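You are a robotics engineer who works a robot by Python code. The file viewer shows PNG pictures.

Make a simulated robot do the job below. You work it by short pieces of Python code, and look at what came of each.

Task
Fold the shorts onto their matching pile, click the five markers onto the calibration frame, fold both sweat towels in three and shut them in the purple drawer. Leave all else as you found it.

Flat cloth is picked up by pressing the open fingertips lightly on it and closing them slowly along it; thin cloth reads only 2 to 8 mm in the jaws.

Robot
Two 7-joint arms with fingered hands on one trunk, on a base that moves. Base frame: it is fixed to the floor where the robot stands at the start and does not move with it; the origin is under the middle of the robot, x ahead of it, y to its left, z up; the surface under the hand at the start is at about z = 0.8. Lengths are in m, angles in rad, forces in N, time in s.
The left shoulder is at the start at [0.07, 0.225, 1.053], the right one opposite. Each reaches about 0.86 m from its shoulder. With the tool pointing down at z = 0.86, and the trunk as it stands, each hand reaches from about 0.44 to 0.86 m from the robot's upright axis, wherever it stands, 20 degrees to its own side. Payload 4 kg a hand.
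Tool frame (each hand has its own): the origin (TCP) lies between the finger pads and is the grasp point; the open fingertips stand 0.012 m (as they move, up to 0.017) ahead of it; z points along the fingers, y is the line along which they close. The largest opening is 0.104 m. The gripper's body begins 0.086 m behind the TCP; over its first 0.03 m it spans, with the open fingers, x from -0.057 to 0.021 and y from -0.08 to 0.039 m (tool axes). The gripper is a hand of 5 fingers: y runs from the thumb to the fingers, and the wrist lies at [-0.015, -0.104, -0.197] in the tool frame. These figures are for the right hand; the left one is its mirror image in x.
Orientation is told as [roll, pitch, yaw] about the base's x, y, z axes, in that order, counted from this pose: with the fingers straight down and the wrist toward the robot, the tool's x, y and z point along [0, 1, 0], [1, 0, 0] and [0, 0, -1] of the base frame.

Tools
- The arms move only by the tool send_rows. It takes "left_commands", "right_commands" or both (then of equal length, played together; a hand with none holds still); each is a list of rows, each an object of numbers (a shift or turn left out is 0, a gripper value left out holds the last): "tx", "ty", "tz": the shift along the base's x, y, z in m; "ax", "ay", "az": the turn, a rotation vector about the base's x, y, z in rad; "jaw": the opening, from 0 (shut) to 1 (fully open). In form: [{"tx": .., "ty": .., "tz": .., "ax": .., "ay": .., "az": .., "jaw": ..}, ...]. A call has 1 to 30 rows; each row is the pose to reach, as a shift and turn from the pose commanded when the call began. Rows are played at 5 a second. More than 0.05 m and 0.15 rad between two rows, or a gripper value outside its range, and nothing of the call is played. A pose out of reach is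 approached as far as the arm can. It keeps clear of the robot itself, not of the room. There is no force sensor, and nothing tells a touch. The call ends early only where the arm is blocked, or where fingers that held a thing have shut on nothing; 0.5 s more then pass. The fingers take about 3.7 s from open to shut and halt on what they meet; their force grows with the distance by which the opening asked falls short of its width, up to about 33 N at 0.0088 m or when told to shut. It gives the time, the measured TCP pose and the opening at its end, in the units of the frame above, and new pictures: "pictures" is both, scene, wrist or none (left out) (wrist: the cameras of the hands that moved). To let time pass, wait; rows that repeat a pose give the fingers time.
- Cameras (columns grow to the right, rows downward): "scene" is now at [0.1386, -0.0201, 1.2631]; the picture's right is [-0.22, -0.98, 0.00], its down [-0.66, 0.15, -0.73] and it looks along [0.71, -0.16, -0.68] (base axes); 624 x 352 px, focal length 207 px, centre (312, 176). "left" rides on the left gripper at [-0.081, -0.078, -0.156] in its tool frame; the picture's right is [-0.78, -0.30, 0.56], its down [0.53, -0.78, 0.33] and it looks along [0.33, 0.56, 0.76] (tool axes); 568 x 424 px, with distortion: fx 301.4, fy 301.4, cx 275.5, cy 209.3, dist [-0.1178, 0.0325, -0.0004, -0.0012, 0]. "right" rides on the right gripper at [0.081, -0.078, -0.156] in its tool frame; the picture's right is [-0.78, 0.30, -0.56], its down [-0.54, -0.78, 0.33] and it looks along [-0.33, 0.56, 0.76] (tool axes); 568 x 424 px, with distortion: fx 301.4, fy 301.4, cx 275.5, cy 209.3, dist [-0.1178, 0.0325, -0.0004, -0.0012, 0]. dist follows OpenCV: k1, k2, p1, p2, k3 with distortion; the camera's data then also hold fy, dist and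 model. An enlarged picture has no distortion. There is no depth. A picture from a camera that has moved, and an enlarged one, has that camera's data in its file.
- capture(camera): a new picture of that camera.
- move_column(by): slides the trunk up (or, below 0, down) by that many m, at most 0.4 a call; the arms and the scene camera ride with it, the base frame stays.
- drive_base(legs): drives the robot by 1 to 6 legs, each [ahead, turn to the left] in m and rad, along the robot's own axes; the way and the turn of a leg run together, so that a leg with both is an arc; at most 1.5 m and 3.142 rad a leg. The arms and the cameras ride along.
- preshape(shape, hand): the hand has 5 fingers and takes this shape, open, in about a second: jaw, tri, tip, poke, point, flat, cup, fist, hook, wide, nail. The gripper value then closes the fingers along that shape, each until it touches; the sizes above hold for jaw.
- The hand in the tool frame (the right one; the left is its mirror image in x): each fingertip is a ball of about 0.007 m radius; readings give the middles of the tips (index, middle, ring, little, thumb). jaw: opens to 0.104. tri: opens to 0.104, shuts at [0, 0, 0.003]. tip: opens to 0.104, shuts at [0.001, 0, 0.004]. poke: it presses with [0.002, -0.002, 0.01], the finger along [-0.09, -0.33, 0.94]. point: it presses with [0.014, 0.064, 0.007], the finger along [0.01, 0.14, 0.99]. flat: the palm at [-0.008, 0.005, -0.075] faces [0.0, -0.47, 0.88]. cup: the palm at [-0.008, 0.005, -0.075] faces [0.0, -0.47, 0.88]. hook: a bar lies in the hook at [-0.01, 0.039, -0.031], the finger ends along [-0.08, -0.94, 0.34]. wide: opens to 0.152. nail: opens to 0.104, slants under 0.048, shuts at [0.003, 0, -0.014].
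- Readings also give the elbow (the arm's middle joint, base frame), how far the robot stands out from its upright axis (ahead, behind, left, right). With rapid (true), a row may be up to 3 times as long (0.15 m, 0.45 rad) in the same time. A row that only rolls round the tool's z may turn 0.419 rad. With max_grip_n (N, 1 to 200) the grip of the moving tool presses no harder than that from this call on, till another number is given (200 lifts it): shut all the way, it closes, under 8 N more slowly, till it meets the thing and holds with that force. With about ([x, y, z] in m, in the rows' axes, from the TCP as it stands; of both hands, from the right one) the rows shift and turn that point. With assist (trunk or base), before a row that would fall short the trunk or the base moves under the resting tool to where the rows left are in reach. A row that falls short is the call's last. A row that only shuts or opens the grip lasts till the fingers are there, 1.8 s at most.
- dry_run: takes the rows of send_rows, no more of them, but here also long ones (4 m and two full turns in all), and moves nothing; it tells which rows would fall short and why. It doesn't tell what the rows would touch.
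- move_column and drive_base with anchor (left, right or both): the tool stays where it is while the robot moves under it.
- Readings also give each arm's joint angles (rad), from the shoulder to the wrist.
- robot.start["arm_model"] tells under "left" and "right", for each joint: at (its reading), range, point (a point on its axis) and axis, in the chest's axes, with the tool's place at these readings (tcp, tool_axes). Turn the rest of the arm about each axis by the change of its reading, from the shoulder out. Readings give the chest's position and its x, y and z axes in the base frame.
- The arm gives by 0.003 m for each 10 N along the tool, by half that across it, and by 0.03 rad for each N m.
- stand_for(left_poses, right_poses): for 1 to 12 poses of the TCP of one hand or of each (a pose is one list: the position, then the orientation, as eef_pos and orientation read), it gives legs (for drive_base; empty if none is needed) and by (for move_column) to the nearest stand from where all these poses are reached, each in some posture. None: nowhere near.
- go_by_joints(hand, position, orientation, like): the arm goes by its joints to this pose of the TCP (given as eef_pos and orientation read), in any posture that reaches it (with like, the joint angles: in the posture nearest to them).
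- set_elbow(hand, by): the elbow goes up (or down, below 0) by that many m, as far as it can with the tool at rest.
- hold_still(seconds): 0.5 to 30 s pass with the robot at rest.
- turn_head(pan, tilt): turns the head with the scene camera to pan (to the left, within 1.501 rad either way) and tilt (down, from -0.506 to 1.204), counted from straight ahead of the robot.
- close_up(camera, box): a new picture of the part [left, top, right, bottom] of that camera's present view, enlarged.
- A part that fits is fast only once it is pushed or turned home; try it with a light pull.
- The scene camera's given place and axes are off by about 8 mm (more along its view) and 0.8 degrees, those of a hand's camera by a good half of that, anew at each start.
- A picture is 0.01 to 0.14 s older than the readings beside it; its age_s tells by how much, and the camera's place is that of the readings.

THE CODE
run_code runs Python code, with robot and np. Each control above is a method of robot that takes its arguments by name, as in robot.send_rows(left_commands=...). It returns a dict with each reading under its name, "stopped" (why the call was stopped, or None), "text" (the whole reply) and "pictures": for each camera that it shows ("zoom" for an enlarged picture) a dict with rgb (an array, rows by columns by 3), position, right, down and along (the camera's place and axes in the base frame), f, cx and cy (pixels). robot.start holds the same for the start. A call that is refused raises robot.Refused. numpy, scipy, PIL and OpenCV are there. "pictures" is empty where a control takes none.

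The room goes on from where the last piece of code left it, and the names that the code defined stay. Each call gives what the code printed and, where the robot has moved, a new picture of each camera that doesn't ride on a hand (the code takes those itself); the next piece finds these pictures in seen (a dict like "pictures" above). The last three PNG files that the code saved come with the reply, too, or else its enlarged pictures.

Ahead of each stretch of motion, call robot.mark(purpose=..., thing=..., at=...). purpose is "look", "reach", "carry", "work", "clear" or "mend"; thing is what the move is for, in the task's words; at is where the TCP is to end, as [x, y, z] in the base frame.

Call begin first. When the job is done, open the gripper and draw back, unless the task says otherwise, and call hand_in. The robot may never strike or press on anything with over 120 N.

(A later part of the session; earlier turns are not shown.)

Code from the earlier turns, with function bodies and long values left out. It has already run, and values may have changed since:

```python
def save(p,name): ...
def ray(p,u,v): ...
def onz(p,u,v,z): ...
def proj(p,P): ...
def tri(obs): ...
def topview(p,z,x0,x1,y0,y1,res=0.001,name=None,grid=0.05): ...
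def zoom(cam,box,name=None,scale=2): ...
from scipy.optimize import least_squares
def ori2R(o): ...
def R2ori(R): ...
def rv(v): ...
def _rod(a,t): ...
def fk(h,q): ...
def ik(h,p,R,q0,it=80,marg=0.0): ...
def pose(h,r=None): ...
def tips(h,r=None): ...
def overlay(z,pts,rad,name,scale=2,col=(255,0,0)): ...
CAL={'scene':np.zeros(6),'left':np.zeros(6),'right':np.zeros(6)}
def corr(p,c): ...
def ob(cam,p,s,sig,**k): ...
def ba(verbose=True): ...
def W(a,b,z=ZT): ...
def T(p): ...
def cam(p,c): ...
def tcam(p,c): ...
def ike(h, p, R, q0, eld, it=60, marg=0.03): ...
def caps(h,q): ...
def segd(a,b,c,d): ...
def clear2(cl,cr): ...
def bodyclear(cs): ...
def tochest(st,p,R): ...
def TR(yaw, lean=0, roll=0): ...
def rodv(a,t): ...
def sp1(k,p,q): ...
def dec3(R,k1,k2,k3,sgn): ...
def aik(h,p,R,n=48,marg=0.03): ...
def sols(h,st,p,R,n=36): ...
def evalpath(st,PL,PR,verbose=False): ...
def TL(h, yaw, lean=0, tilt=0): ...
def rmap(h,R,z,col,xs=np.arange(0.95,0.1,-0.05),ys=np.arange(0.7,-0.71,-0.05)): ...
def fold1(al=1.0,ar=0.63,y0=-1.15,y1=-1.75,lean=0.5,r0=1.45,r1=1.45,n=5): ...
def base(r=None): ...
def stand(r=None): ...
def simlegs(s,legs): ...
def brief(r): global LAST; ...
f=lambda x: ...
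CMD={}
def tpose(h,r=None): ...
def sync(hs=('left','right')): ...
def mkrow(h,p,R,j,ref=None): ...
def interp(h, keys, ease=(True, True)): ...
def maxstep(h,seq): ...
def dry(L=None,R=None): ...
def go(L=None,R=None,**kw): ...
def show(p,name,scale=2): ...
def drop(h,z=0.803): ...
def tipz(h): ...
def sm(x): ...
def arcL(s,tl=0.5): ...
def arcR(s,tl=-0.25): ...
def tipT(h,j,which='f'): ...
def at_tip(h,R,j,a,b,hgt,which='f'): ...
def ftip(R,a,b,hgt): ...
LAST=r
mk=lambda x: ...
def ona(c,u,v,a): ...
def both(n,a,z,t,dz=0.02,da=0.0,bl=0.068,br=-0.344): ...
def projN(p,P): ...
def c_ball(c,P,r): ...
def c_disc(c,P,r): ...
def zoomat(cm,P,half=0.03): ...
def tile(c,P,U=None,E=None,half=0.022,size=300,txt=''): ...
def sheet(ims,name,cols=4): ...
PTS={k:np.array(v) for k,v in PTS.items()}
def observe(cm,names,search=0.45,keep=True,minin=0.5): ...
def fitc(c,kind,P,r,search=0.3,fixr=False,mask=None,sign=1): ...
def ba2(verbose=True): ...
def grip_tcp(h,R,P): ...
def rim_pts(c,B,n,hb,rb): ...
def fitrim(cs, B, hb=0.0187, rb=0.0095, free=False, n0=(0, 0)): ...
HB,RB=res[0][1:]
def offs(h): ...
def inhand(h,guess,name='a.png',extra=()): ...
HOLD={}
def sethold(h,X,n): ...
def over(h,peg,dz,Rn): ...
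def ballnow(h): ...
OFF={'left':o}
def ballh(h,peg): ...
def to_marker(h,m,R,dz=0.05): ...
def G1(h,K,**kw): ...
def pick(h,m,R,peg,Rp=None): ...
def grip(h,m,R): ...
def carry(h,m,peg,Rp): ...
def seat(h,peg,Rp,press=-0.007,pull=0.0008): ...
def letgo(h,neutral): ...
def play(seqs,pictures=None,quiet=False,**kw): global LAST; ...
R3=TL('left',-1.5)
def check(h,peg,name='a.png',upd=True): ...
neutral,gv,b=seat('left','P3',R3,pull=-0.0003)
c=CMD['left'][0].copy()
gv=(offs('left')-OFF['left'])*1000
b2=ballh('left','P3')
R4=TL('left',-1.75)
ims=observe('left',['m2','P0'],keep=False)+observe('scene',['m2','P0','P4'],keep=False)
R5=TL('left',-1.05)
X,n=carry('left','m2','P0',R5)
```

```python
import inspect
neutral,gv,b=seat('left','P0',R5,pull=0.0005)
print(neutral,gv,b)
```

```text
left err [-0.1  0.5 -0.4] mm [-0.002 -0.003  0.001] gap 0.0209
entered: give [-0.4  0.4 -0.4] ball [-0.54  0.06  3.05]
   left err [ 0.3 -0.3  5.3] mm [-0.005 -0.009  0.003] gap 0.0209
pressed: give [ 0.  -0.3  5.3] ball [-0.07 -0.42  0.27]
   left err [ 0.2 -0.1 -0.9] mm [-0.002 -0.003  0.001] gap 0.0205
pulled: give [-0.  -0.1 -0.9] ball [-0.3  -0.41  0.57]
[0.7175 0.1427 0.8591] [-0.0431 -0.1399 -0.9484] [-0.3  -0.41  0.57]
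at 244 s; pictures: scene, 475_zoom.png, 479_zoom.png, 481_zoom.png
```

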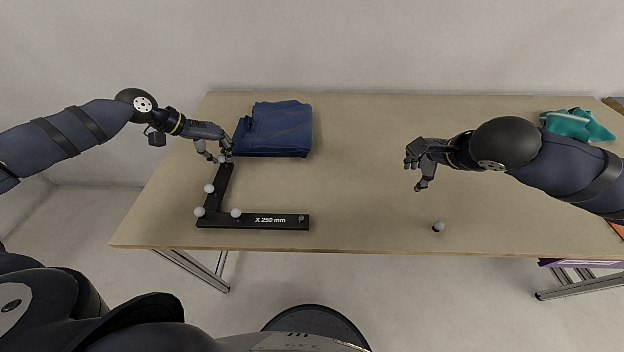

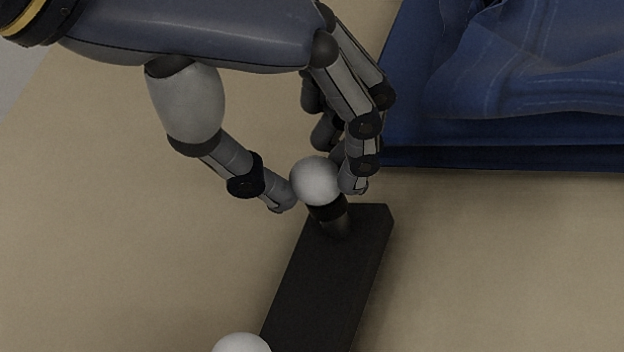

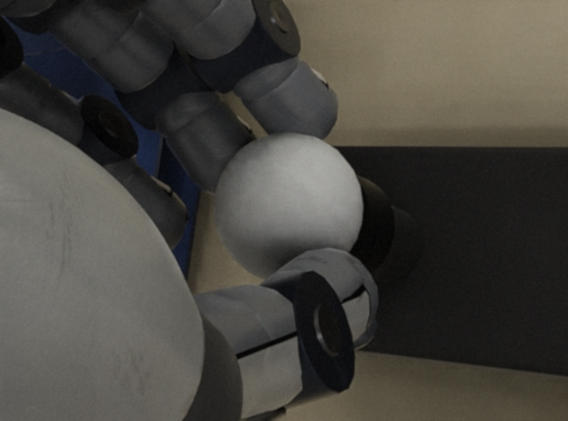

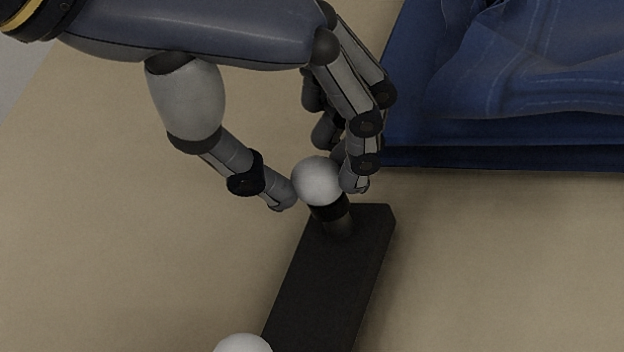

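```python
robot.mark(purpose='work',thing='marker',at=W(*(CMD['left'][0]+[0,0,0.0012])).tolist())
G1('left',[(2,CMD['left'][0]+[0,0,0.0012],None,None)],quiet=True)
print((offs('left')-OFF['left'])*1000, ballh('left','P0'))
```

```text
left err [ 0.3  0.1 -1.5] mm [-0.003 -0.001  0.001] gap 0.0205
[ 0.0324 -0.0203 -1.5484] [-0.16 -0.36  0.64]
at 244 s; pictures: scene, 486_zoom.png, 488_zoom.png
```

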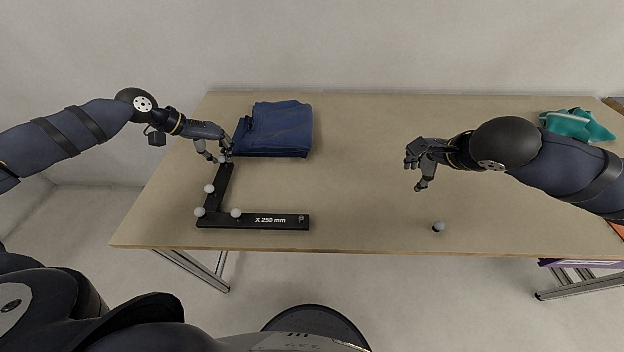

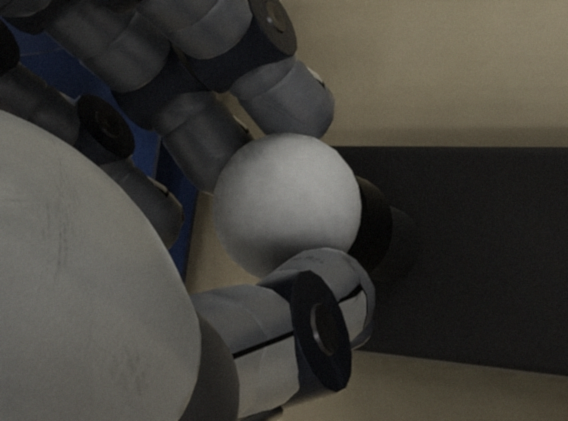

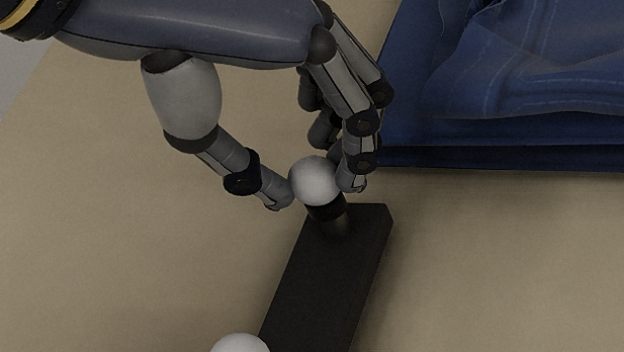

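```python
letgo('left',neutral)
robot.mark(purpose='clear',thing='marker',at=W(0.69,0.13,0.95).tolist())
G1('left',[(2,neutral+[0,0,0.035],None,0.42),(3,np.array([0.69,0.13,0.95]),None,0.5)],quiet=True)
print(tpose('right'),CMD['right'])
```

```text
left err [-0.6  0.2  0.1] mm [-0.002 -0.003  0.001] gap 0.0389
   left err [ 0.1  0.2 -0.4] mm [-0.002 -0.003  0.001] gap 0.0508
(array([ 0.6127, -0.3778,  0.9196]), array([[-0.002,  1.   , -0.002],
       [ 1.   ,  0.002,  0.002],
       [ 0.002, -0.002, -1.   ]])) (array([ 0.6133, -0.3779,  0.9192]), array([[-0.002,  1.   , -0.004],
       [ 1.   ,  0.002,  0.002],
       [ 0.002, -0.004, -1.   ]]))
at 248 s; pictures: scene
```

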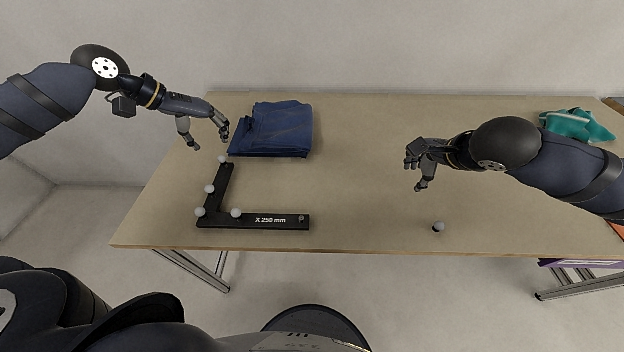

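```python
for yaw in (0.6,0.9,1.2,1.45):
    R=TL('right',yaw)
    g=grip_tcp('right',R,PTS['m4']); p=grip_tcp('right',R,PTS['P4']+[0,0,HB])
    print(yaw); 
    try: print(dry(R=[(g+[0,0,0.05],R),(g,R),(g+[0,0,0.055],R),((g+p)/2+[0,0,0.05],R),(p+[0,0,0.03],R),(p-[0,0,0.007],R)]))
    except Exception as e: print(e)
```

```text
0.6
every row is in reach
right fingertips at the last pose, as now bent (base frame): [[0.531, -0.205, 0.85], [0.537, -0.22, 0.85], [0.543, -0.236, 0.854], [0.55, -0.249, 0.866], [0.471, -0.236, 0.851]]
{'stopped': None, 'text': 'every row is in reach\nright fingertips at the last pose, as now bent (base frame): [[0.531, -0.205, 0.85], [0.537, -0.22, 0.85], [0.543, -0.236, 0.854], [0.55, -0.249, 0.866], [0.471, -0.236, 0.851]]', 'every row is in reach': '', 'right fingertips at the last pose, as now bent (base frame)': [[0.531, -0.205, 0.85], [0.537, -0.22, 0.85], [0.543, -0.236, 0.854], [0.55, -0.249, 0.866], [0.471, -0.236, 0.851]], 'pictures': {}}
0.9
every row is in reach
right fingertips at the last pose, as now bent (base frame): [[0.523, -0.198, 0.85], [0.534, -0.211, 0.85], [0.545, -0.224, 0.854], [0.556, -0.235, 0.866], [0.476, -0.245, 0.851]]
{'stopped': None, 'text': 'every row is in reach\nright fingertips at the last pose, as now bent (base frame): [[0.523, -0.198, 0.85], [0.534, -0.211, 0.85], [0.545, -0.224, 0.854], [0.556, -0.235, 0.866], [0.476, -0.245, 0.851]]', 'every row is in reach': '', 'right fingertips at the last pose, as now bent (base frame)': [[0.523, -0.198, 0.85], [0.534, -0.211, 0.85], [0.545, -0.224, 0.854], [0.556, -0.235, 0.866], [0.476, -0.245, 0.851]], 'pictures': {}}
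1.2
every row is in reach
right fingertips at the last pose, as now bent (base frame): [[0.515, -0.193, 0.85], [0.529, -0.203, 0.85], [0.543, -0.212, 0.854], [0.556, -0.219, 0.866], [0.483, -0.252, 0.851]]
{'stopped': None, 'text': 'every row is in reach\nright fingertips at the last pose, as now bent (base frame): [[0.515, -0.193, 0.85], [0.529, -0.203, 0.85], [0.543, -0.212, 0.854], [0.556, -0.219, 0.866], [0.483, -0.252, 0.851]]', 'every row is in reach': '', 'right fingertips at the last pose, as now bent (base frame)': [[0.515, -0.193, 0.85], [0.529, -0.203, 0.85], [0.543, -0.212, 0.854], [0.556, -0.219, 0.866], [0.483, -0.252, 0.851]], 'pictures': {}}
1.45
every row is in reach
right fingertips at the last pose, as now bent (base frame): [[0.507, -0.191, 0.85], [0.523, -0.197, 0.85], [0.539, -0.203, 0.854], [0.553, -0.206, 0.866], [0.491, -0.257, 0.851]]
{'stopped': None, 'text': 'every row is in reach\nright fingertips at the last pose, as now bent (base frame): [[0.507, -0.191, 0.85], [0.523, -0.197, 0.85], [0.539, -0.203, 0.854], [0.553, -0.206, 0.866], [0.491, -0.257, 0.851]]', 'every row is in reach': '', 'right fingertips at the last pose, as now bent (base frame)': [[0.507, -0.191, 0.85], [0.523, -0.197, 0.85], [0.539, -0.203, 0.854], [0.553, -0.206, 0.866], [0.491, -0.257, 0.851]], 'pictures': {}}
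at 248 s; pictures: scene
```

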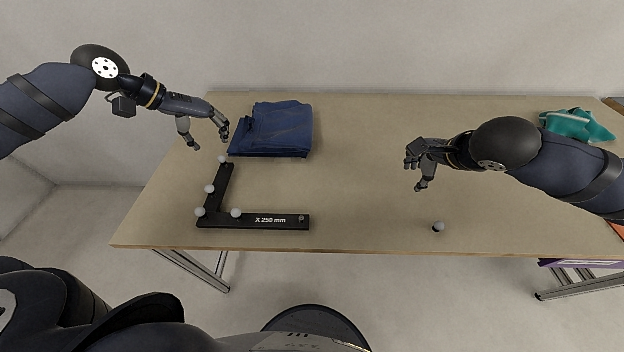

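```python
OFF['right']=offs('right'); R6=TL('right',1.45)
g=grip_tcp('right',R6,PTS['m4'])-OFF['right']
robot.mark(purpose='reach',thing='marker',at=W(*g).tolist())
go(R=[(11,g+[0,0,0.05],R6,0.38)],quiet=True)
observe('right',['m4'],keep=False)
```

```text
right err [-0.4  0.6  0.4] mm [ 0.005 -0.003  0.001] gap 0.0396
right m4 [-1.5  2.9  1.2] r 12.40 q 1.00
at 251 s; pictures: scene, 503_zoom.png
```

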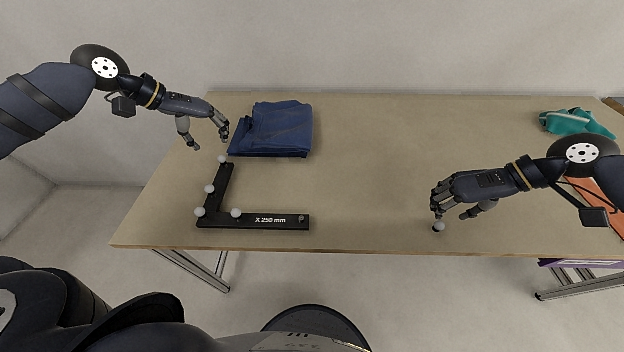

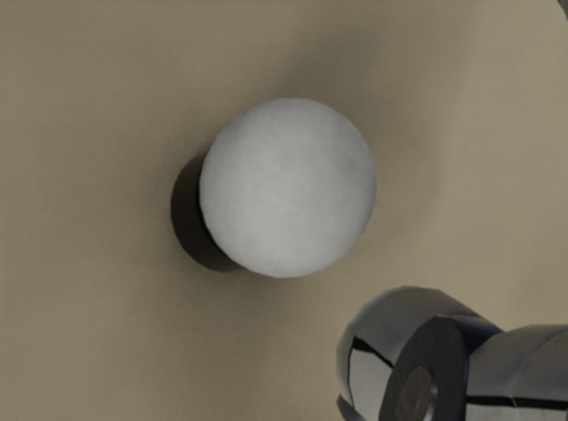

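```python
PTS_old={k:v.copy() for k,v in PTS.items()}; CAL_old={k:v.copy() for k,v in CAL.items()}
ims=observe('right',['m4','P4'],keep=True)+observe('scene',['m4','P4'],keep=True)
sheet(ims,'a.png',4)
ba2()
print({k:np.round((PTS[k]-PTS_old[k])*1000,1) for k in PTS})
```

```text
right m4 [-1.5  2.9  1.2] r 12.40 q 1.00 
right P4 [-1.1  0.1 -0.5] r 6.94 q 0.82 
scene m4 [-0.5  0.  -0.4] r 12.45 q 1.00 
scene P4 [-0.4  0.4 -0.3] r 6.98 q 1.00 
{'scene': array([-0.003 ,  0.0018, -0.0033,  0.0126,  0.0073,  0.0036]), 'left': array([ 0.0008,  0.0004,  0.0076, -0.0018, -0.003 ,  0.0018]), 'right': array([ 0.0009,  0.0009,  0.0055,  0.0036, -0.006 , -0.0017])} rms 0.13059238006455717
{'P1': array([0.6105, 0.1423, 0.8361]), 'P3': array([0.5405, 0.0525, 0.8361]), 'P4': array([ 0.5405, -0.1072,  0.8361]), 'm0': array([0.6455, 0.249 , 0.8197]), 'm1': array([0.6407, 0.0523, 0.8197]), 'm2': array([0.7206, 0.0174, 0.8196]), 'm3': array([ 0.6357, -0.0226,  0.8197]), 'm4': array([ 0.5355, -0.4585,  0.8197])}
{'m0': array([-0.5, -0.4,  1. ]), 'm1': array([-1. ,  0.1,  0.9]), 'm2': array([-0.3,  0.8,  0.9]), 'm3': array([-1.1,  0.3,  0.9]), 'm4': array([-1.2,  2.1,  0.9]), 'P0': array([0., 0., 0.]), 'P1': array([-0.9,  0.1,  0.8]), 'P2': array([0., 0., 0.]), 'P3': array([-0.9,  0.6,  0.7]), 'P4': array([-1.1,  0.9,  0.8])}
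at 251 s; pictures: a.png
```

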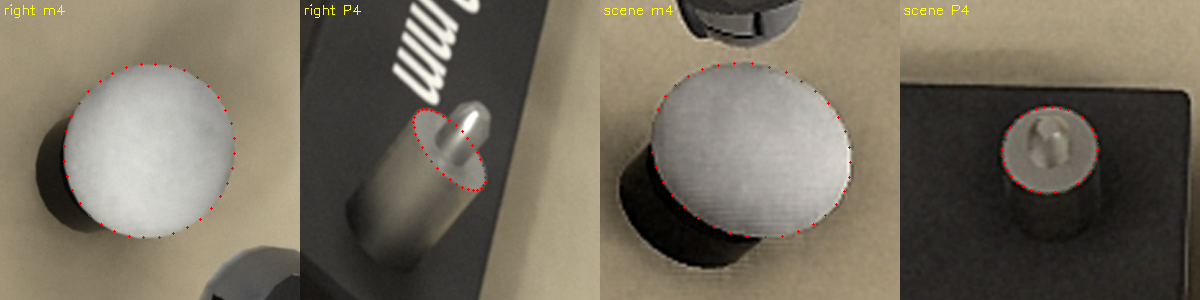

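```python
PTS['m4']=PTS['m4']-[0,0,0.0004]
grip('right','m4',R6)
X,n=carry('right','m4','P4',R6)
```

```text
right err [-0.3 -0.1 -0. ] mm [ 0.004 -0.    -0.001] gap 0.0396
   right err [-0.2 -0.2  0.5] mm [ 0.004 -0.    -0.001] gap 0.0198
right ball [ 0.5358 -0.4578  0.821 ] q 0.78
scene ball [ 0.5359 -0.4572  0.8207] q 0.67
tri [ 0.5362 -0.4575  0.8202] [0.0, 0.0]
axis [ 0.0325 -0.0091  0.9994] [29, 27]
hold (array([-0.0028,  0.0029,  0.0042]), array([ 0.   ,  0.004, -1.   ]))
t 260.5 stop None base [ 0.1632 -0.1309 -0.172 ] col 0.057
 left [0.69   0.1306 0.9497] ori [-0.021 -0.005 -1.049] gap 0.0508 elbow [0.39 0.39 1.1 ] q [ 1.34  1.45 -1.2   1.87  1.9  -1.14 -0.5 ]
 right [ 0.5373 -0.1087  0.8718] ori [ 0.002 -0.005  1.451] gap 0.0187 elbow [ 0.48 -0.52  1.04] q [ 1.34  0.37 -1.47  2.01  1.39 -1.02 -0.  ]
right joints allow a turn about the tool's z of: [2.618, -3.142]
   right err [-0.3  0.8  0.1] mm [0.001 0.002 0.001] gap 0.0187
right post [0.8 0.7 0.8] q 0.39 ball [-1.  -0.9 -1.1] q 0.82; scene post [-0.4 -0.5 -0.3] q 0.28 ball [-0.7 -0.8 -0.5] q 0.72; 
ball - peg [-0.81  0.25 10.52] axis [ 0.0019 -0.0012  1.    ] -> [ 0.0171 -0.0073  0.9998] [25, 19] foot [-1.15  0.4  10.52]
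hold (array([-0.0022,  0.002 ,  0.0052]), array([-0.0159, -0.0002, -0.9999]))
at 261 s; pictures: scene, b.png, a.png
```

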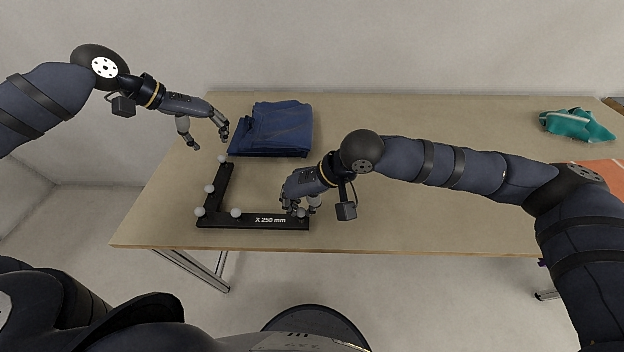

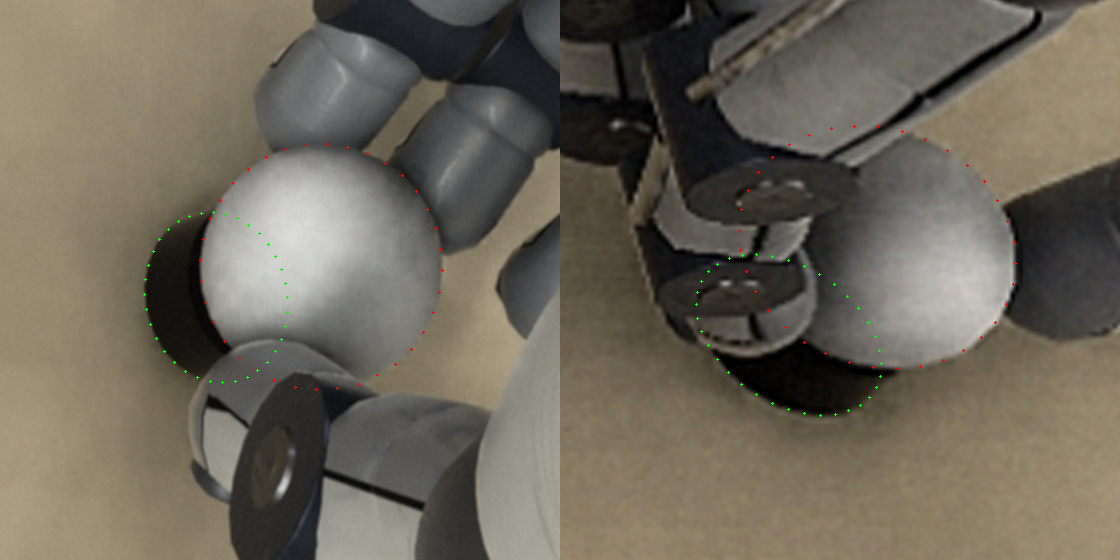

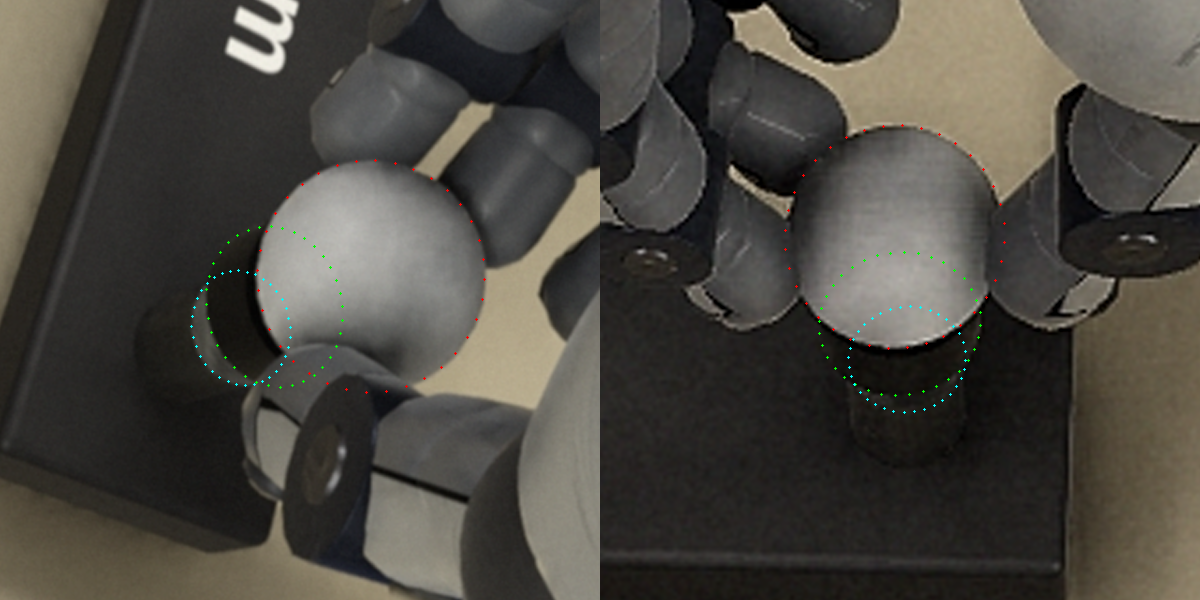

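```python
neutral,gv,b=seat('right','P4',R6,pull=0.0012)
print(neutral,gv,b)
```

```text
right err [-0.2  0.5  0.1] mm [-0.002  0.    -0.001] gap 0.0187
entered: give [ 0.1 -0.3  0. ] ball [-1.9  -1.13  7.3 ]
Traceback (most recent call last):
  File "code92", line 1, in <module>
    neutral,gv,b=seat('right','P4',R6,pull=0.0012)
                 ~~~~^^^^^^^^^^^^^^^^^^^^^^^^^^^^^
  File "code76", line 6, in seat
    assert gv[2]<1.0 and b[2]<4.2,'resistance'
           ^^^^^^^^^^^^^^^^^^^^^^
AssertionError: resistance
at 262 s; pictures: scene, 531_zoom.png, 533_zoom.png
```

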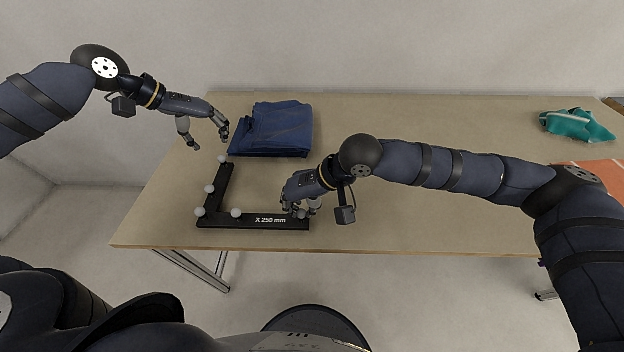

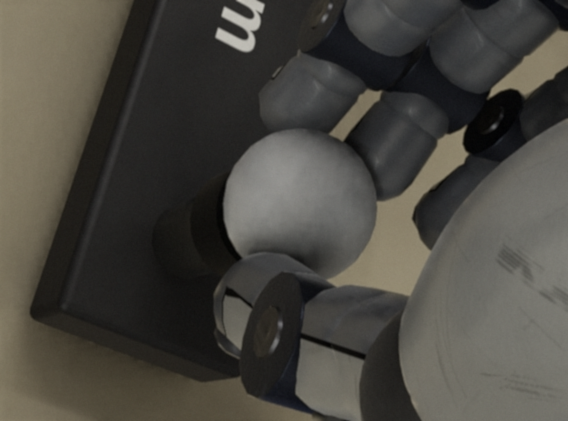

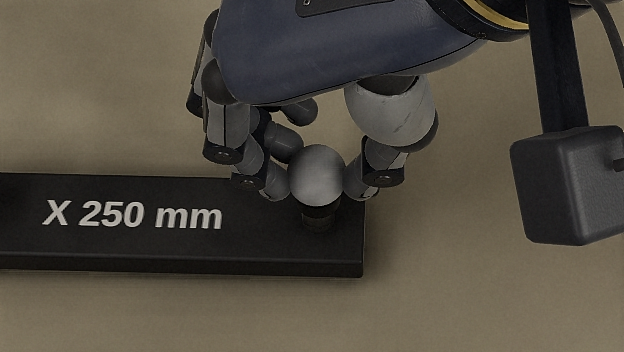

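```python
H0=HOLD['right']
g=ballnow('right'); print('expected ball', np.round((g-PTS['P4']-[0,0,HB])*1000,2))
ims=[]
for cm in('right','scene'):
    c=tcam(zoomat(cm,g,0.035),cm); P,rr,q,E,U=fitc(c,'ball',g,0.0125,0.3,fixr=True); print(cm,np.round((P-g)*1000,2),q)
    P2,rr,q,E,U2=fitc(c,'ball',g,0.0125,0.3); print(cm,np.round((P2-g)*1000,2),rr,q)
    ims.append(tile(c,g-[0,0,0.012],[(U,(255,0,0)),(projN(c,c_disc(c,PTS['P4'],0.007)),(0,255,255))],half=0.035,size=600))
sheet(ims,'a.png',2)
```

```text
expected ball [ 0.12 -0.33  3.04]
right [0.61 0.68 0.78] 0.8194444444444444
right [0.62 0.66 0.77] 0.012539944097559378 0.8472222222222222
scene [-0.17 -0.42 -0.15] 0.7361111111111112
scene [-0.18 -0.5  -0.15] 0.012376393257443889 0.7222222222222222
at 262 s; pictures: a.png
```

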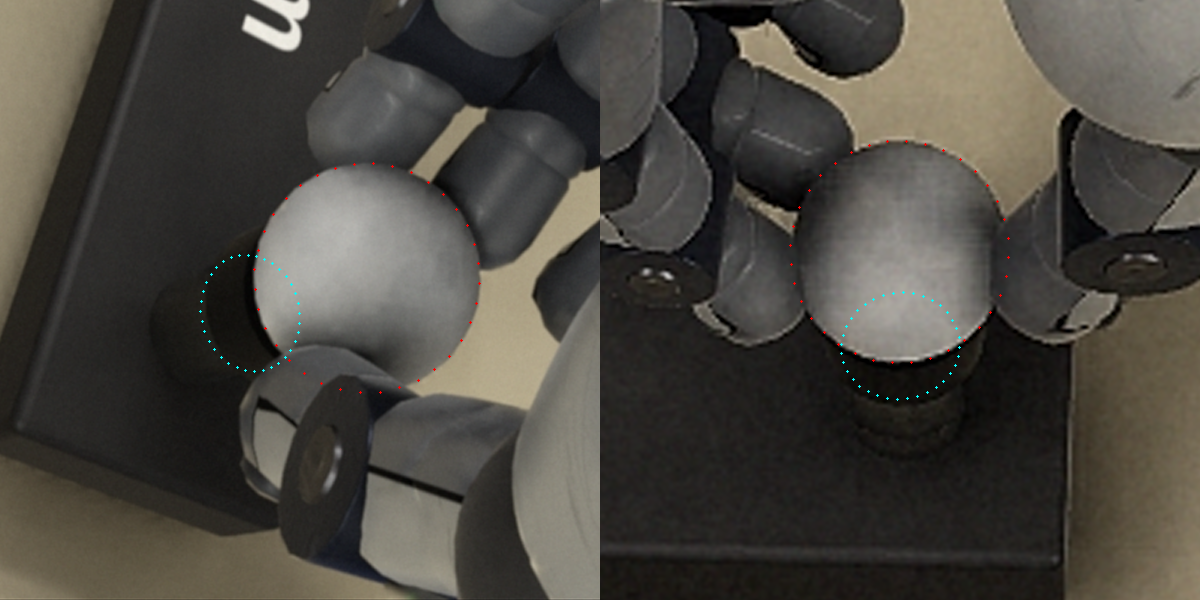

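```python
h='right'; peg='P4'; o=OFF[h]; bias=np.array([-2.0,-0.8,4.26])
P=lambda dz:over(h,peg,dz,R6)[0]-o
robot.mark(purpose='work',thing='marker',at=W(*P(0)).tolist())
G1(h,[(6,P(-0.007),None,None)],quiet=True); gv=(offs(h)-o)*1000; print('pressed: give',np.round(gv,1),'ball',ballh(h,peg)-bias)
G1(h,[(4,P(0.0015),None,None)],quiet=True); gv=(offs(h)-o)*1000; b=ballh(h,peg)-bias; print('pulled: give',np.round(gv,1),'ball',b)
neutral=P(0.0015)+[0,0,(gv[2]-b[2])/1000]
```

```text
right err [0.1 0.9 4.3] mm [ 0.002 -0.002 -0.001] gap 0.0202
pressed: give [0.4 0.1 4.2] ball [ 0.97  0.36 -1.45]
   right err [-0.1  0.6 -1.7] mm [-0.004  0.002 -0.001] gap 0.0194
pulled: give [ 0.2 -0.2 -1.8] ball [ 0.51  0.66 -0.54]
at 264 s; pictures: scene, 544_zoom.png, 548_zoom.png, 550_zoom.png
```

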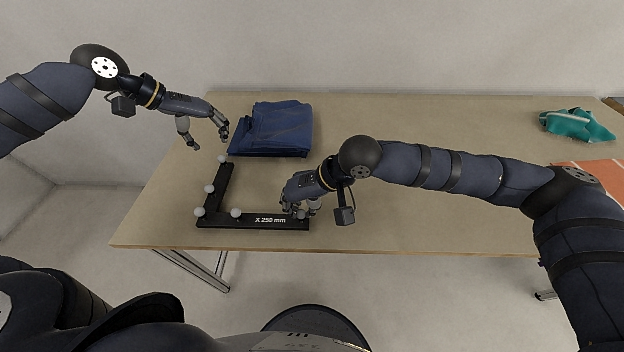

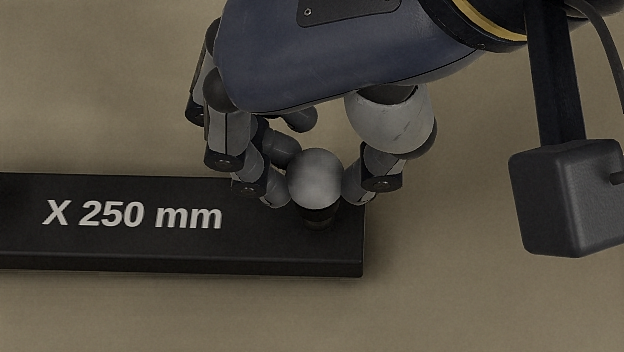

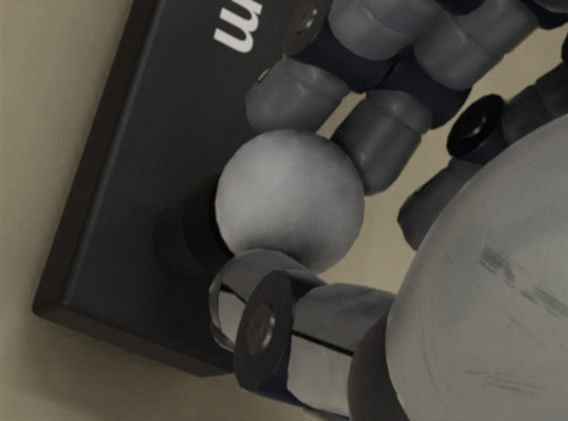

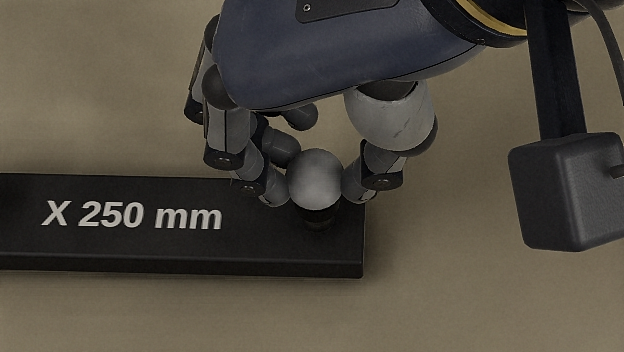

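```python
neutral=P(-0.0006)
letgo('right',neutral)
robot.mark(purpose='clear',thing='marker',at=W(0.58,-0.27,0.95).tolist())
G1('right',[(2,neutral+[0,0,0.035],None,0.42),(6,np.array([0.58,-0.27,0.95]),TL('right',0.9),0.5)],quiet=True,max_grip_n=200)
ims=[]
for pg in ('P0','P1','P2','P3','P4'):
    g=PTS[pg]+[0,0,HB]
    c=tcam(zoomat('scene',g,0.035),'scene'); Pp,rr,q,E,U=fitc(c,'ball',g,0.0125,0.3,fixr=True); print(pg,np.round((Pp-g)*1000,1),q)
    ims.append(tile(c,g-[0,0,0.012],[],half=0.035,size=300))
sheet(ims,'a.png',5)
z=zoom('scene',[170,80,350,250],'b.png')
```

```text
right err [-0.1 -0.2  0.5] mm [-0.002  0.    -0.001] gap 0.0389
   right err [-0.7 -0.1  0.4] mm [ 0.006 -0.001 -0.001] gap 0.0511
P0 [-0.1 -0.2 -0.1] 0.9861111111111112
P1 [ 0.5 -0.8  0.4] 0.9861111111111112
P2 [0.4 0.4 0.3] 1.0
P3 [ 0.3 -0.2  0.2] 1.0
P4 [-0.3 -0.1 -0.3] 1.0
at 268 s; pictures: scene, a.png, b.png
```

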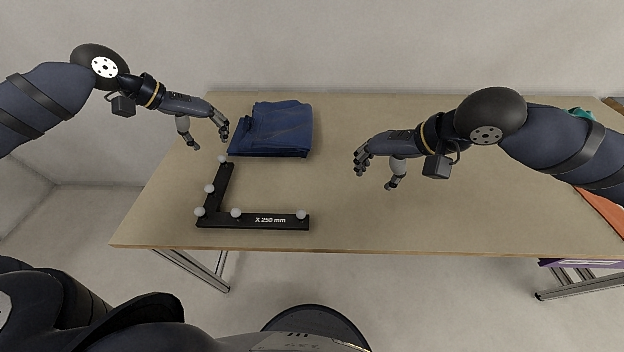

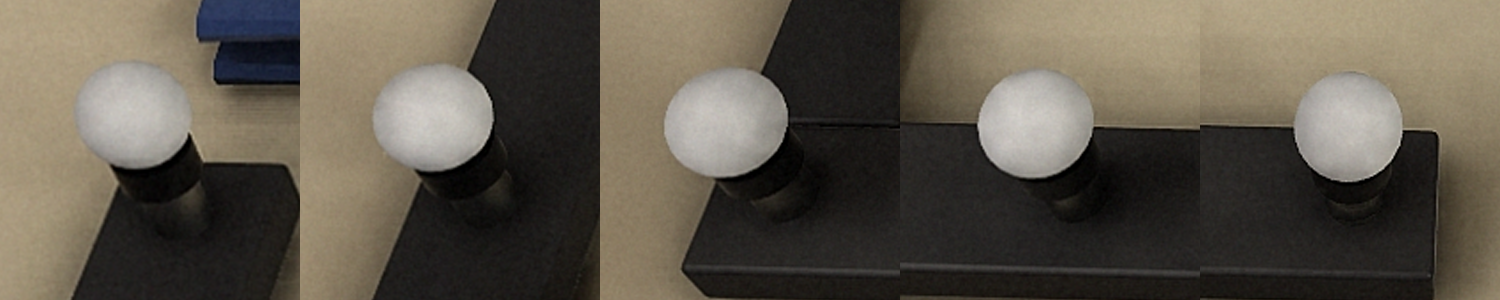

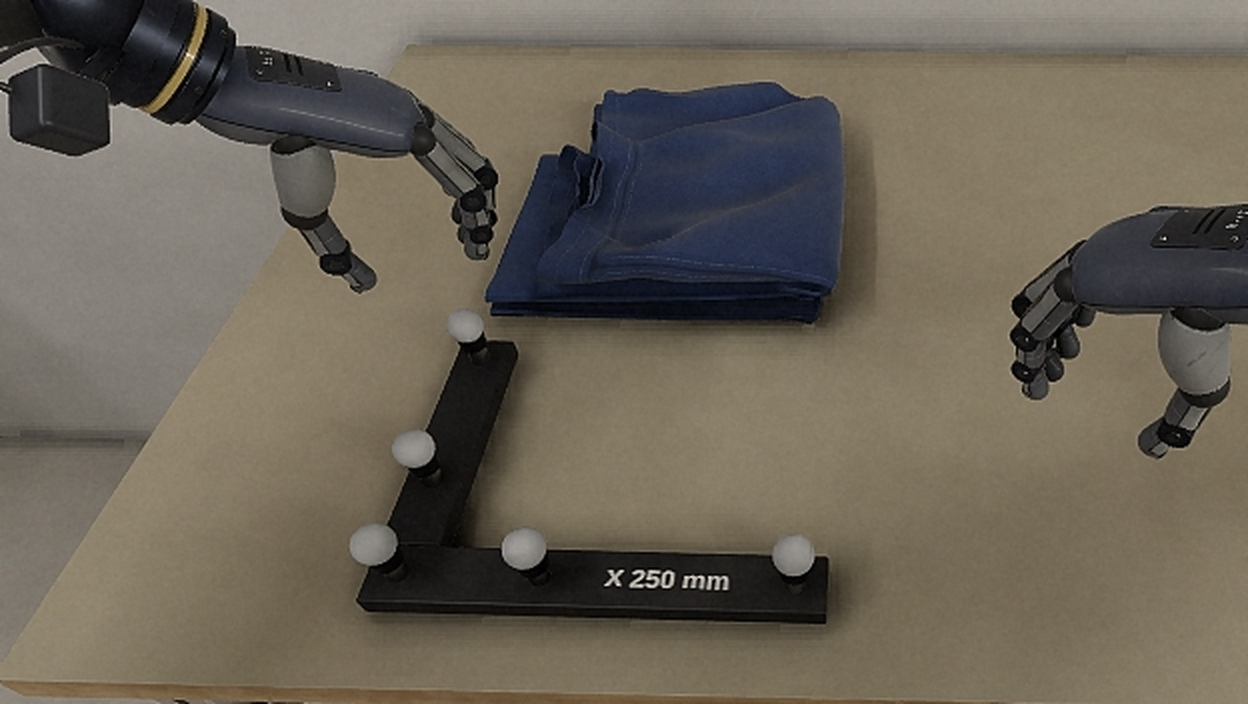

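```python
print(LAST['text'])
robot.mark(purpose='reach',thing='sweat towels',at=W(0.6,-0.95,0.95).tolist())
r=robot.drive_base(legs=[[0.0,-1.35]]); brief(r); sync(['left','right'])
S1=r['pictures']['scene']
```

```text
time_s: 268.4
left_eef_pos: [0.7015, -0.0249, 0.9499]
left_orientation: [-0.021, -0.005, -1.271]
left_finger_gap: 0.0508
left_shape: jaw
left_fingertips: [[-0.006, 0.0329, 0.0044], [0.011, 0.0327, 0.0045], [0.0276, 0.0344, 0.0006], [0.0422, 0.0349, -0.0125], [0.0004, -0.0333, 0.0038]]
left_joint angles: [1.339, 1.447, -1.203, 1.869, 1.902, -1.138, -0.501]
left_elbow: [0.463, 0.291, 1.103]
right_eef_pos: [0.5056, -0.391, 0.9504]
right_orientation: [0.003, -0.005, 0.677]
right_finger_gap: 0.0511
right_shape: jaw
right_fingertips: [[0.0054, 0.0331, 0.0038], [-0.0115, 0.0328, 0.0042], [-0.0279, 0.0327, -0.0007], [-0.0428, 0.035, -0.0124], [-0.0013, -0.0343, 0.003]]
right_joint angles: [1.461, 0.829, -1.311, 2.18, 1.433, -1.131, 0.298]
right_elbow: [0.24, -0.706, 1.088]
right joints allow a turn about the tool's z of: [3.142, -3.316]
trunk travel left (down, up): [-0.605, 0.335]
robot x, y, heading: [0.1304, -0.1636, -0.394]
stands out: [0.54, 0.27, 0.62, 0.52]
chest position: [0.1322, -0.1678, 1.1094]
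chest axes: [[0.9234, -0.3839, 0.0], [0.3839, 0.9234, 0.0], [0.0, 0.0, 1.0]]
head pan, tilt: [0.201, 0.901]
t 272.1 stop None base [ 0.1667 -0.1344 -1.506 ] col 0.056
 left [ 0.548  -0.581   0.9494] ori [-0.021 -0.002 -2.387] gap 0.0508 elbow [ 0.72 -0.23  1.1 ] q [ 1.34  1.44 -1.2   1.87  1.9  -1.14 -0.51]
 right [ 0.1328 -0.5679  0.9504] ori [ 0.004 -0.003 -0.431] gap 0.0511 elbow [-0.27 -0.47  1.09] q [ 1.46  0.83 -1.31  2.18  1.43 -1.13  0.3 ]
at 272 s; pictures: scene
```

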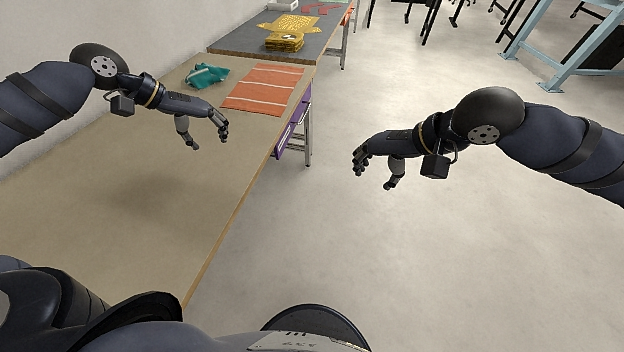

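```python
Zd1=zoom('scene',[250,70,350,175],'a.png')
Zt1=zoom('scene',[170,50,250,100],'b.png')
Zo1=zoom('scene',[205,50,325,125],'c.png')
print(Zd1['rgb'].shape,Zt1['rgb'].shape,Zo1['rgb'].shape)
```

```text
(352, 624, 3) (352, 624, 3) (352, 624, 3)
at 272 s; pictures: a.png, b.png, c.png
```

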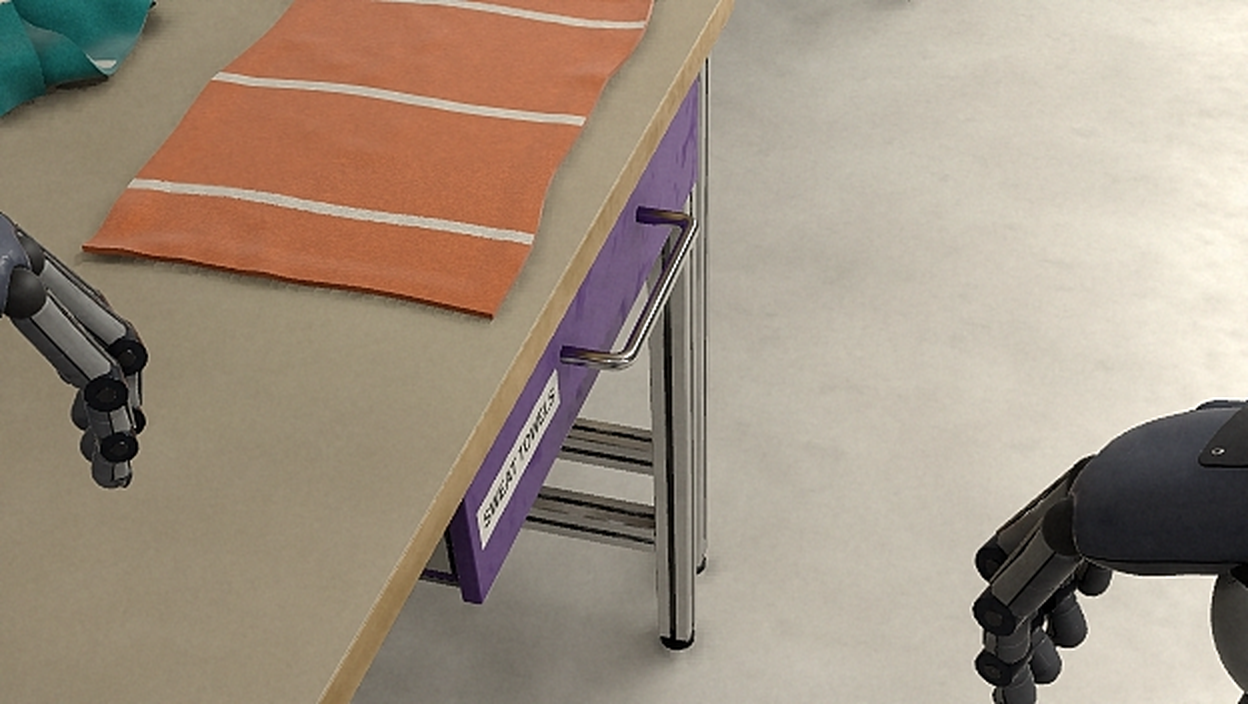

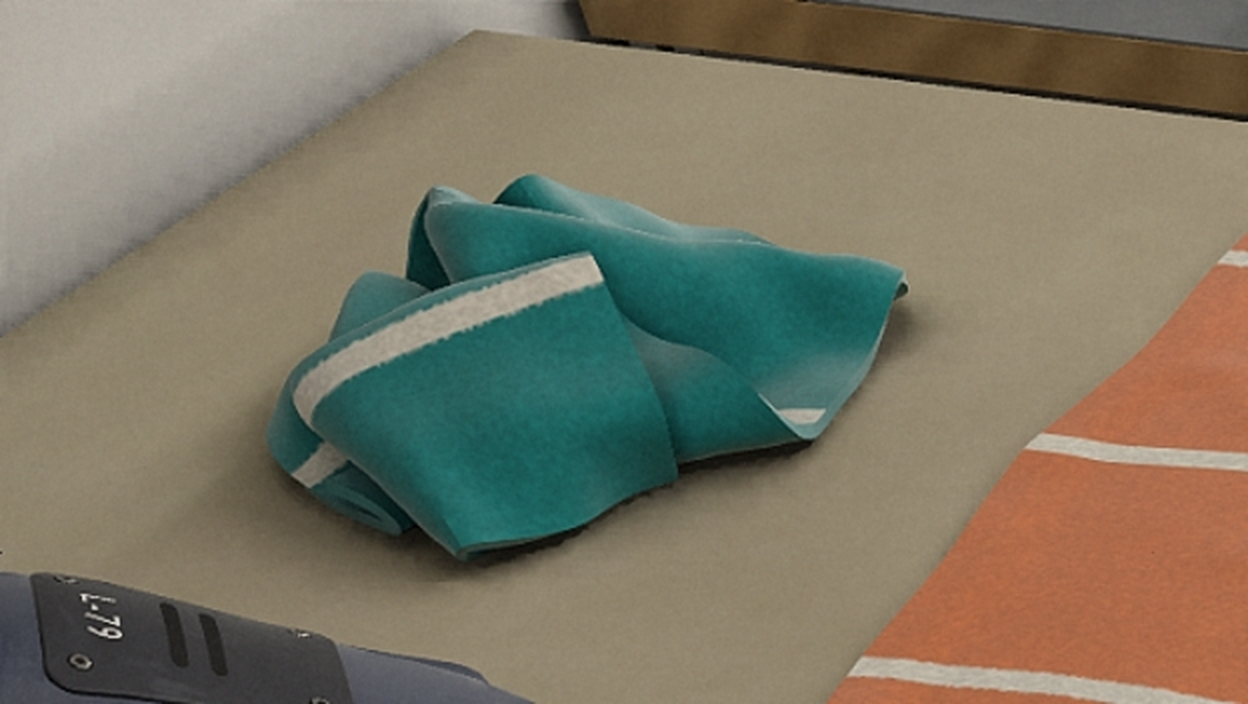

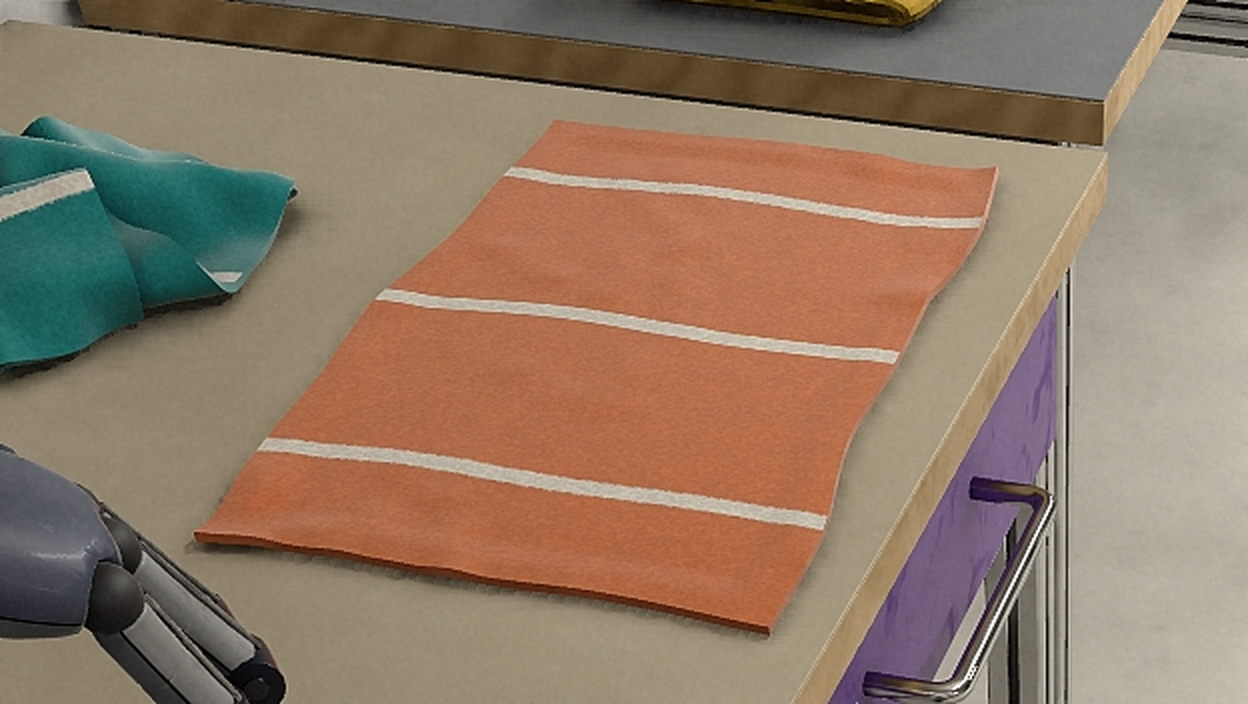

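```python
co=tcam(Zo1,'scene'); cd=tcam(Zd1,'scene'); ct=tcam(Zt1,'scene')
print(co['position'])
for n,(u,v) in dict(farL=(195,533),nearL=(769,628),nearR=(997,168),farR=(553,121),s1f=(262,445),s1n=(826,521),s2f=(379,295),s2n=(897,358),s3f=(509,173),s3n=(979,223)).items(): print(n,onz(co,u/2,v/2,0.804))
for n,(u,v) in dict(tabR=(1106,153),tabF=(790,704),tabBR=(10,22)).items(): print(n,onz(co,u/2,v/2,0.8))
for n,(u,v) in dict(e1=(318,704),e2=(722,0)).items(): print(n,onz(cd,u/2,v/2,0.8))
for A in (0.476,0.484):
  for n,(u,v) in dict(frontLB=(482,604),frontLT=(465,497),frontRB=(697,185),frontRT=(699,78),hL=(562,354),hR=(639,213)).items(): print(A,n,ona(cd,u/2,v/2,A))
print('leg foot',onz(cd,677/2,645/2,0.0))
for n,(u,v,z) in dict(c1=(462,556,0.803),c2=(677,482,0.803),c3=(815,440,0.803),c4=(908,290,0.803),c5=(400,533,0.803),c6=(268,435,0.815)).items(): print(n,onz(ct,u/2,v/2,z))
```

```text
[ 0.1935 -0.2594  1.3076]
farL [ 0.7776 -0.9202  0.804 ]
nearL [ 0.5002 -0.9206  0.804 ]
nearR [ 0.529 -1.374  0.804]
farR [ 0.8016 -1.3637  0.804 ]
s1f [ 0.7861 -0.9952  0.804 ]
s1n [ 0.5038 -1.005   0.804 ]
s2f [ 0.8014 -1.1436  0.804 ]
s2n [ 0.5179 -1.1537  0.804 ]
s3f [ 0.7971 -1.2933  0.804 ]
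s3n [ 0.5196 -1.3059  0.804 ]
tabR [ 0.4753 -1.4189  0.8   ]
tabF [ 0.4755 -0.8779  0.8   ]
tabBR [ 1.2062 -1.4156  0.8   ]
e1 [ 0.4745 -0.6147  0.8   ]
e2 [ 0.4733 -1.3729  0.8   ]
0.476 frontLB [ 0.476  -0.7967  0.6825]
0.476 frontLT [ 0.476  -0.7986  0.7689]
0.476 frontRB [ 0.476  -1.3058  0.6763]
0.476 frontRT [ 0.476  -1.312   0.7651]
0.476 hL [ 0.476  -0.9663  0.7472]
0.476 hR [ 0.476  -1.1426  0.7458]
0.484 frontLB [ 0.484  -0.8119  0.6648]
0.484 frontLT [ 0.484  -0.8139  0.7536]
0.484 frontRB [ 0.484  -1.3354  0.6584]
0.484 frontRT [ 0.484  -1.3418  0.7498]
0.484 hL [ 0.484  -0.9863  0.7313]
0.484 hR [ 0.484  -1.1676  0.7299]
leg foot [ 0.5224 -1.3807  0.    ]
c1 [ 0.9493 -1.0243  0.803 ]
c2 [ 0.9072 -1.0875  0.803 ]
c3 [ 0.8766 -1.1268  0.803 ]
c4 [ 0.9027 -1.2399  0.803 ]
c5 [ 0.9783 -1.0321  0.803 ]
c6 [ 1.0432 -1.0596  0.815 ]
at 272 s; pictures: none, as the robot has not moved
```

```python
import itertools,time
def foldposes(far):
    out={'left':[],'right':[]}
    for h in out:
        yaw=-np.pi/2 if h=='left' else np.pi/2
        for (b,z,aN,aF) in ((-0.95,0.815,0.52,0.755),(-1.06,0.91,0.525,0.765),(-1.19,0.83,0.54,0.775),(-1.345,0.815,0.545,0.777),(-1.22,0.91,0.54,0.775),(-1.10,0.84,0.53,0.77)):
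            out[h].append((np.array([aF if h==far else aN,b,z]),TL(h,yaw)))
    return out['left'],out['right']
t0=time.time(); res=[]
for far in ('left',):
    PL,PR=foldposes(far)
    for a,b,hd,col in itertools.product((0.15,0.22),(-1.0,-1.08,-1.16),(0,-0.25,-0.5),(0.06,0.14)):
        e=evalpath((a,b,hd,col),PL,PR)
        if e is not None: print(far,a,b,hd,col,e)
print(time.time()-t0)
```

```text
left 0.15 -1.0 -0.5 0.06 [0.103 0.122 0.63  9.   ]
left 0.15 -1.08 -0.25 0.06 [ 0.103  0.126  0.64  10.   ]
left 0.15 -1.08 -0.5 0.06 [0.103 0.126 0.582 2.   ]
left 0.15 -1.08 -0.5 0.14 [0.103 0.119 0.601 3.   ]
left 0.15 -1.16 -0.25 0.06 [0.103 0.127 0.599 5.   ]
left 0.15 -1.16 -0.25 0.14 [0.103 0.113 0.617 5.   ]
left 0.22 -1.0 -0.5 0.06 [0.103 0.053 0.58  9.   ]
left 0.22 -1.0 -0.5 0.14 [ 0.103  0.053  0.599 11.   ]
left 0.22 -1.08 -0.25 0.06 [0.103 0.057 0.585 9.   ]
left 0.22 -1.08 -0.25 0.14 [ 0.103  0.057  0.604 10.   ]
left 0.22 -1.08 -0.5 0.06 [0.1   0.057 0.527 6.   ]
left 0.22 -1.08 -0.5 0.14 [0.103 0.057 0.548 9.   ]
left 0.22 -1.16 0 0.06 [0.103 0.057 0.596 8.   ]
left 0.22 -1.16 0 0.14 [0.103 0.057 0.615 9.   ]
left 0.22 -1.16 -0.25 0.06 [0.093 0.057 0.539 7.   ]
left 0.22 -1.16 -0.25 0.14 [0.103 0.057 0.56  8.   ]
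0.6779975891113281
at 272 s; pictures: none, as the robot has not moved
```

```python
cs=tcam(S1,'scene'); print('yellow pile near side',onz(cs,283,52,0.855))
s0=base(); tgt=np.array([0.20,-1.10,-0.30])
f=lambda x: simlegs(s0,[(x[0],x[1]),(0.22,x[2])])-tgt
x=least_squares(f,[0.8,-0.1,1.3]).x; legs=[[float(x[0]),float(x[1])],[0.22,float(x[2])]]; print(legs, simlegs(s0,legs[:1]), simlegs(s0,legs))
robot.mark(purpose='reach',thing='orange sweat towel',at=W(0.76,-0.95,0.95).tolist())
r=robot.drive_base(legs=legs); brief(r); sync(['left','right'])
```

```text
yellow pile near side [ 0.6632 -1.4156  0.855 ]
[[0.7977631920857846, -0.2958231769469313], [0.22, 1.5018231769469315]] [ 0.1007 -0.9265 -1.8018] [ 0.2 -1.1 -0.3]
t 280.1 stop None base [ 0.1945 -1.1049 -0.327 ] col 0.056
 left [ 0.7509 -0.9253  0.9494] ori [-0.021 -0.002 -1.209] gap 0.0508 elbow [ 0.49 -0.63  1.1 ] q [ 1.34  1.44 -1.2   1.86  1.9  -1.14 -0.51]
 right [ 0.5797 -1.303   0.9499] ori [ 0.004 -0.003  0.747] gap 0.0511 elbow [ 0.34 -1.63  1.09] q [ 1.46  0.83 -1.31  2.18  1.43 -1.13  0.3 ]
at 280 s; pictures: scene
```

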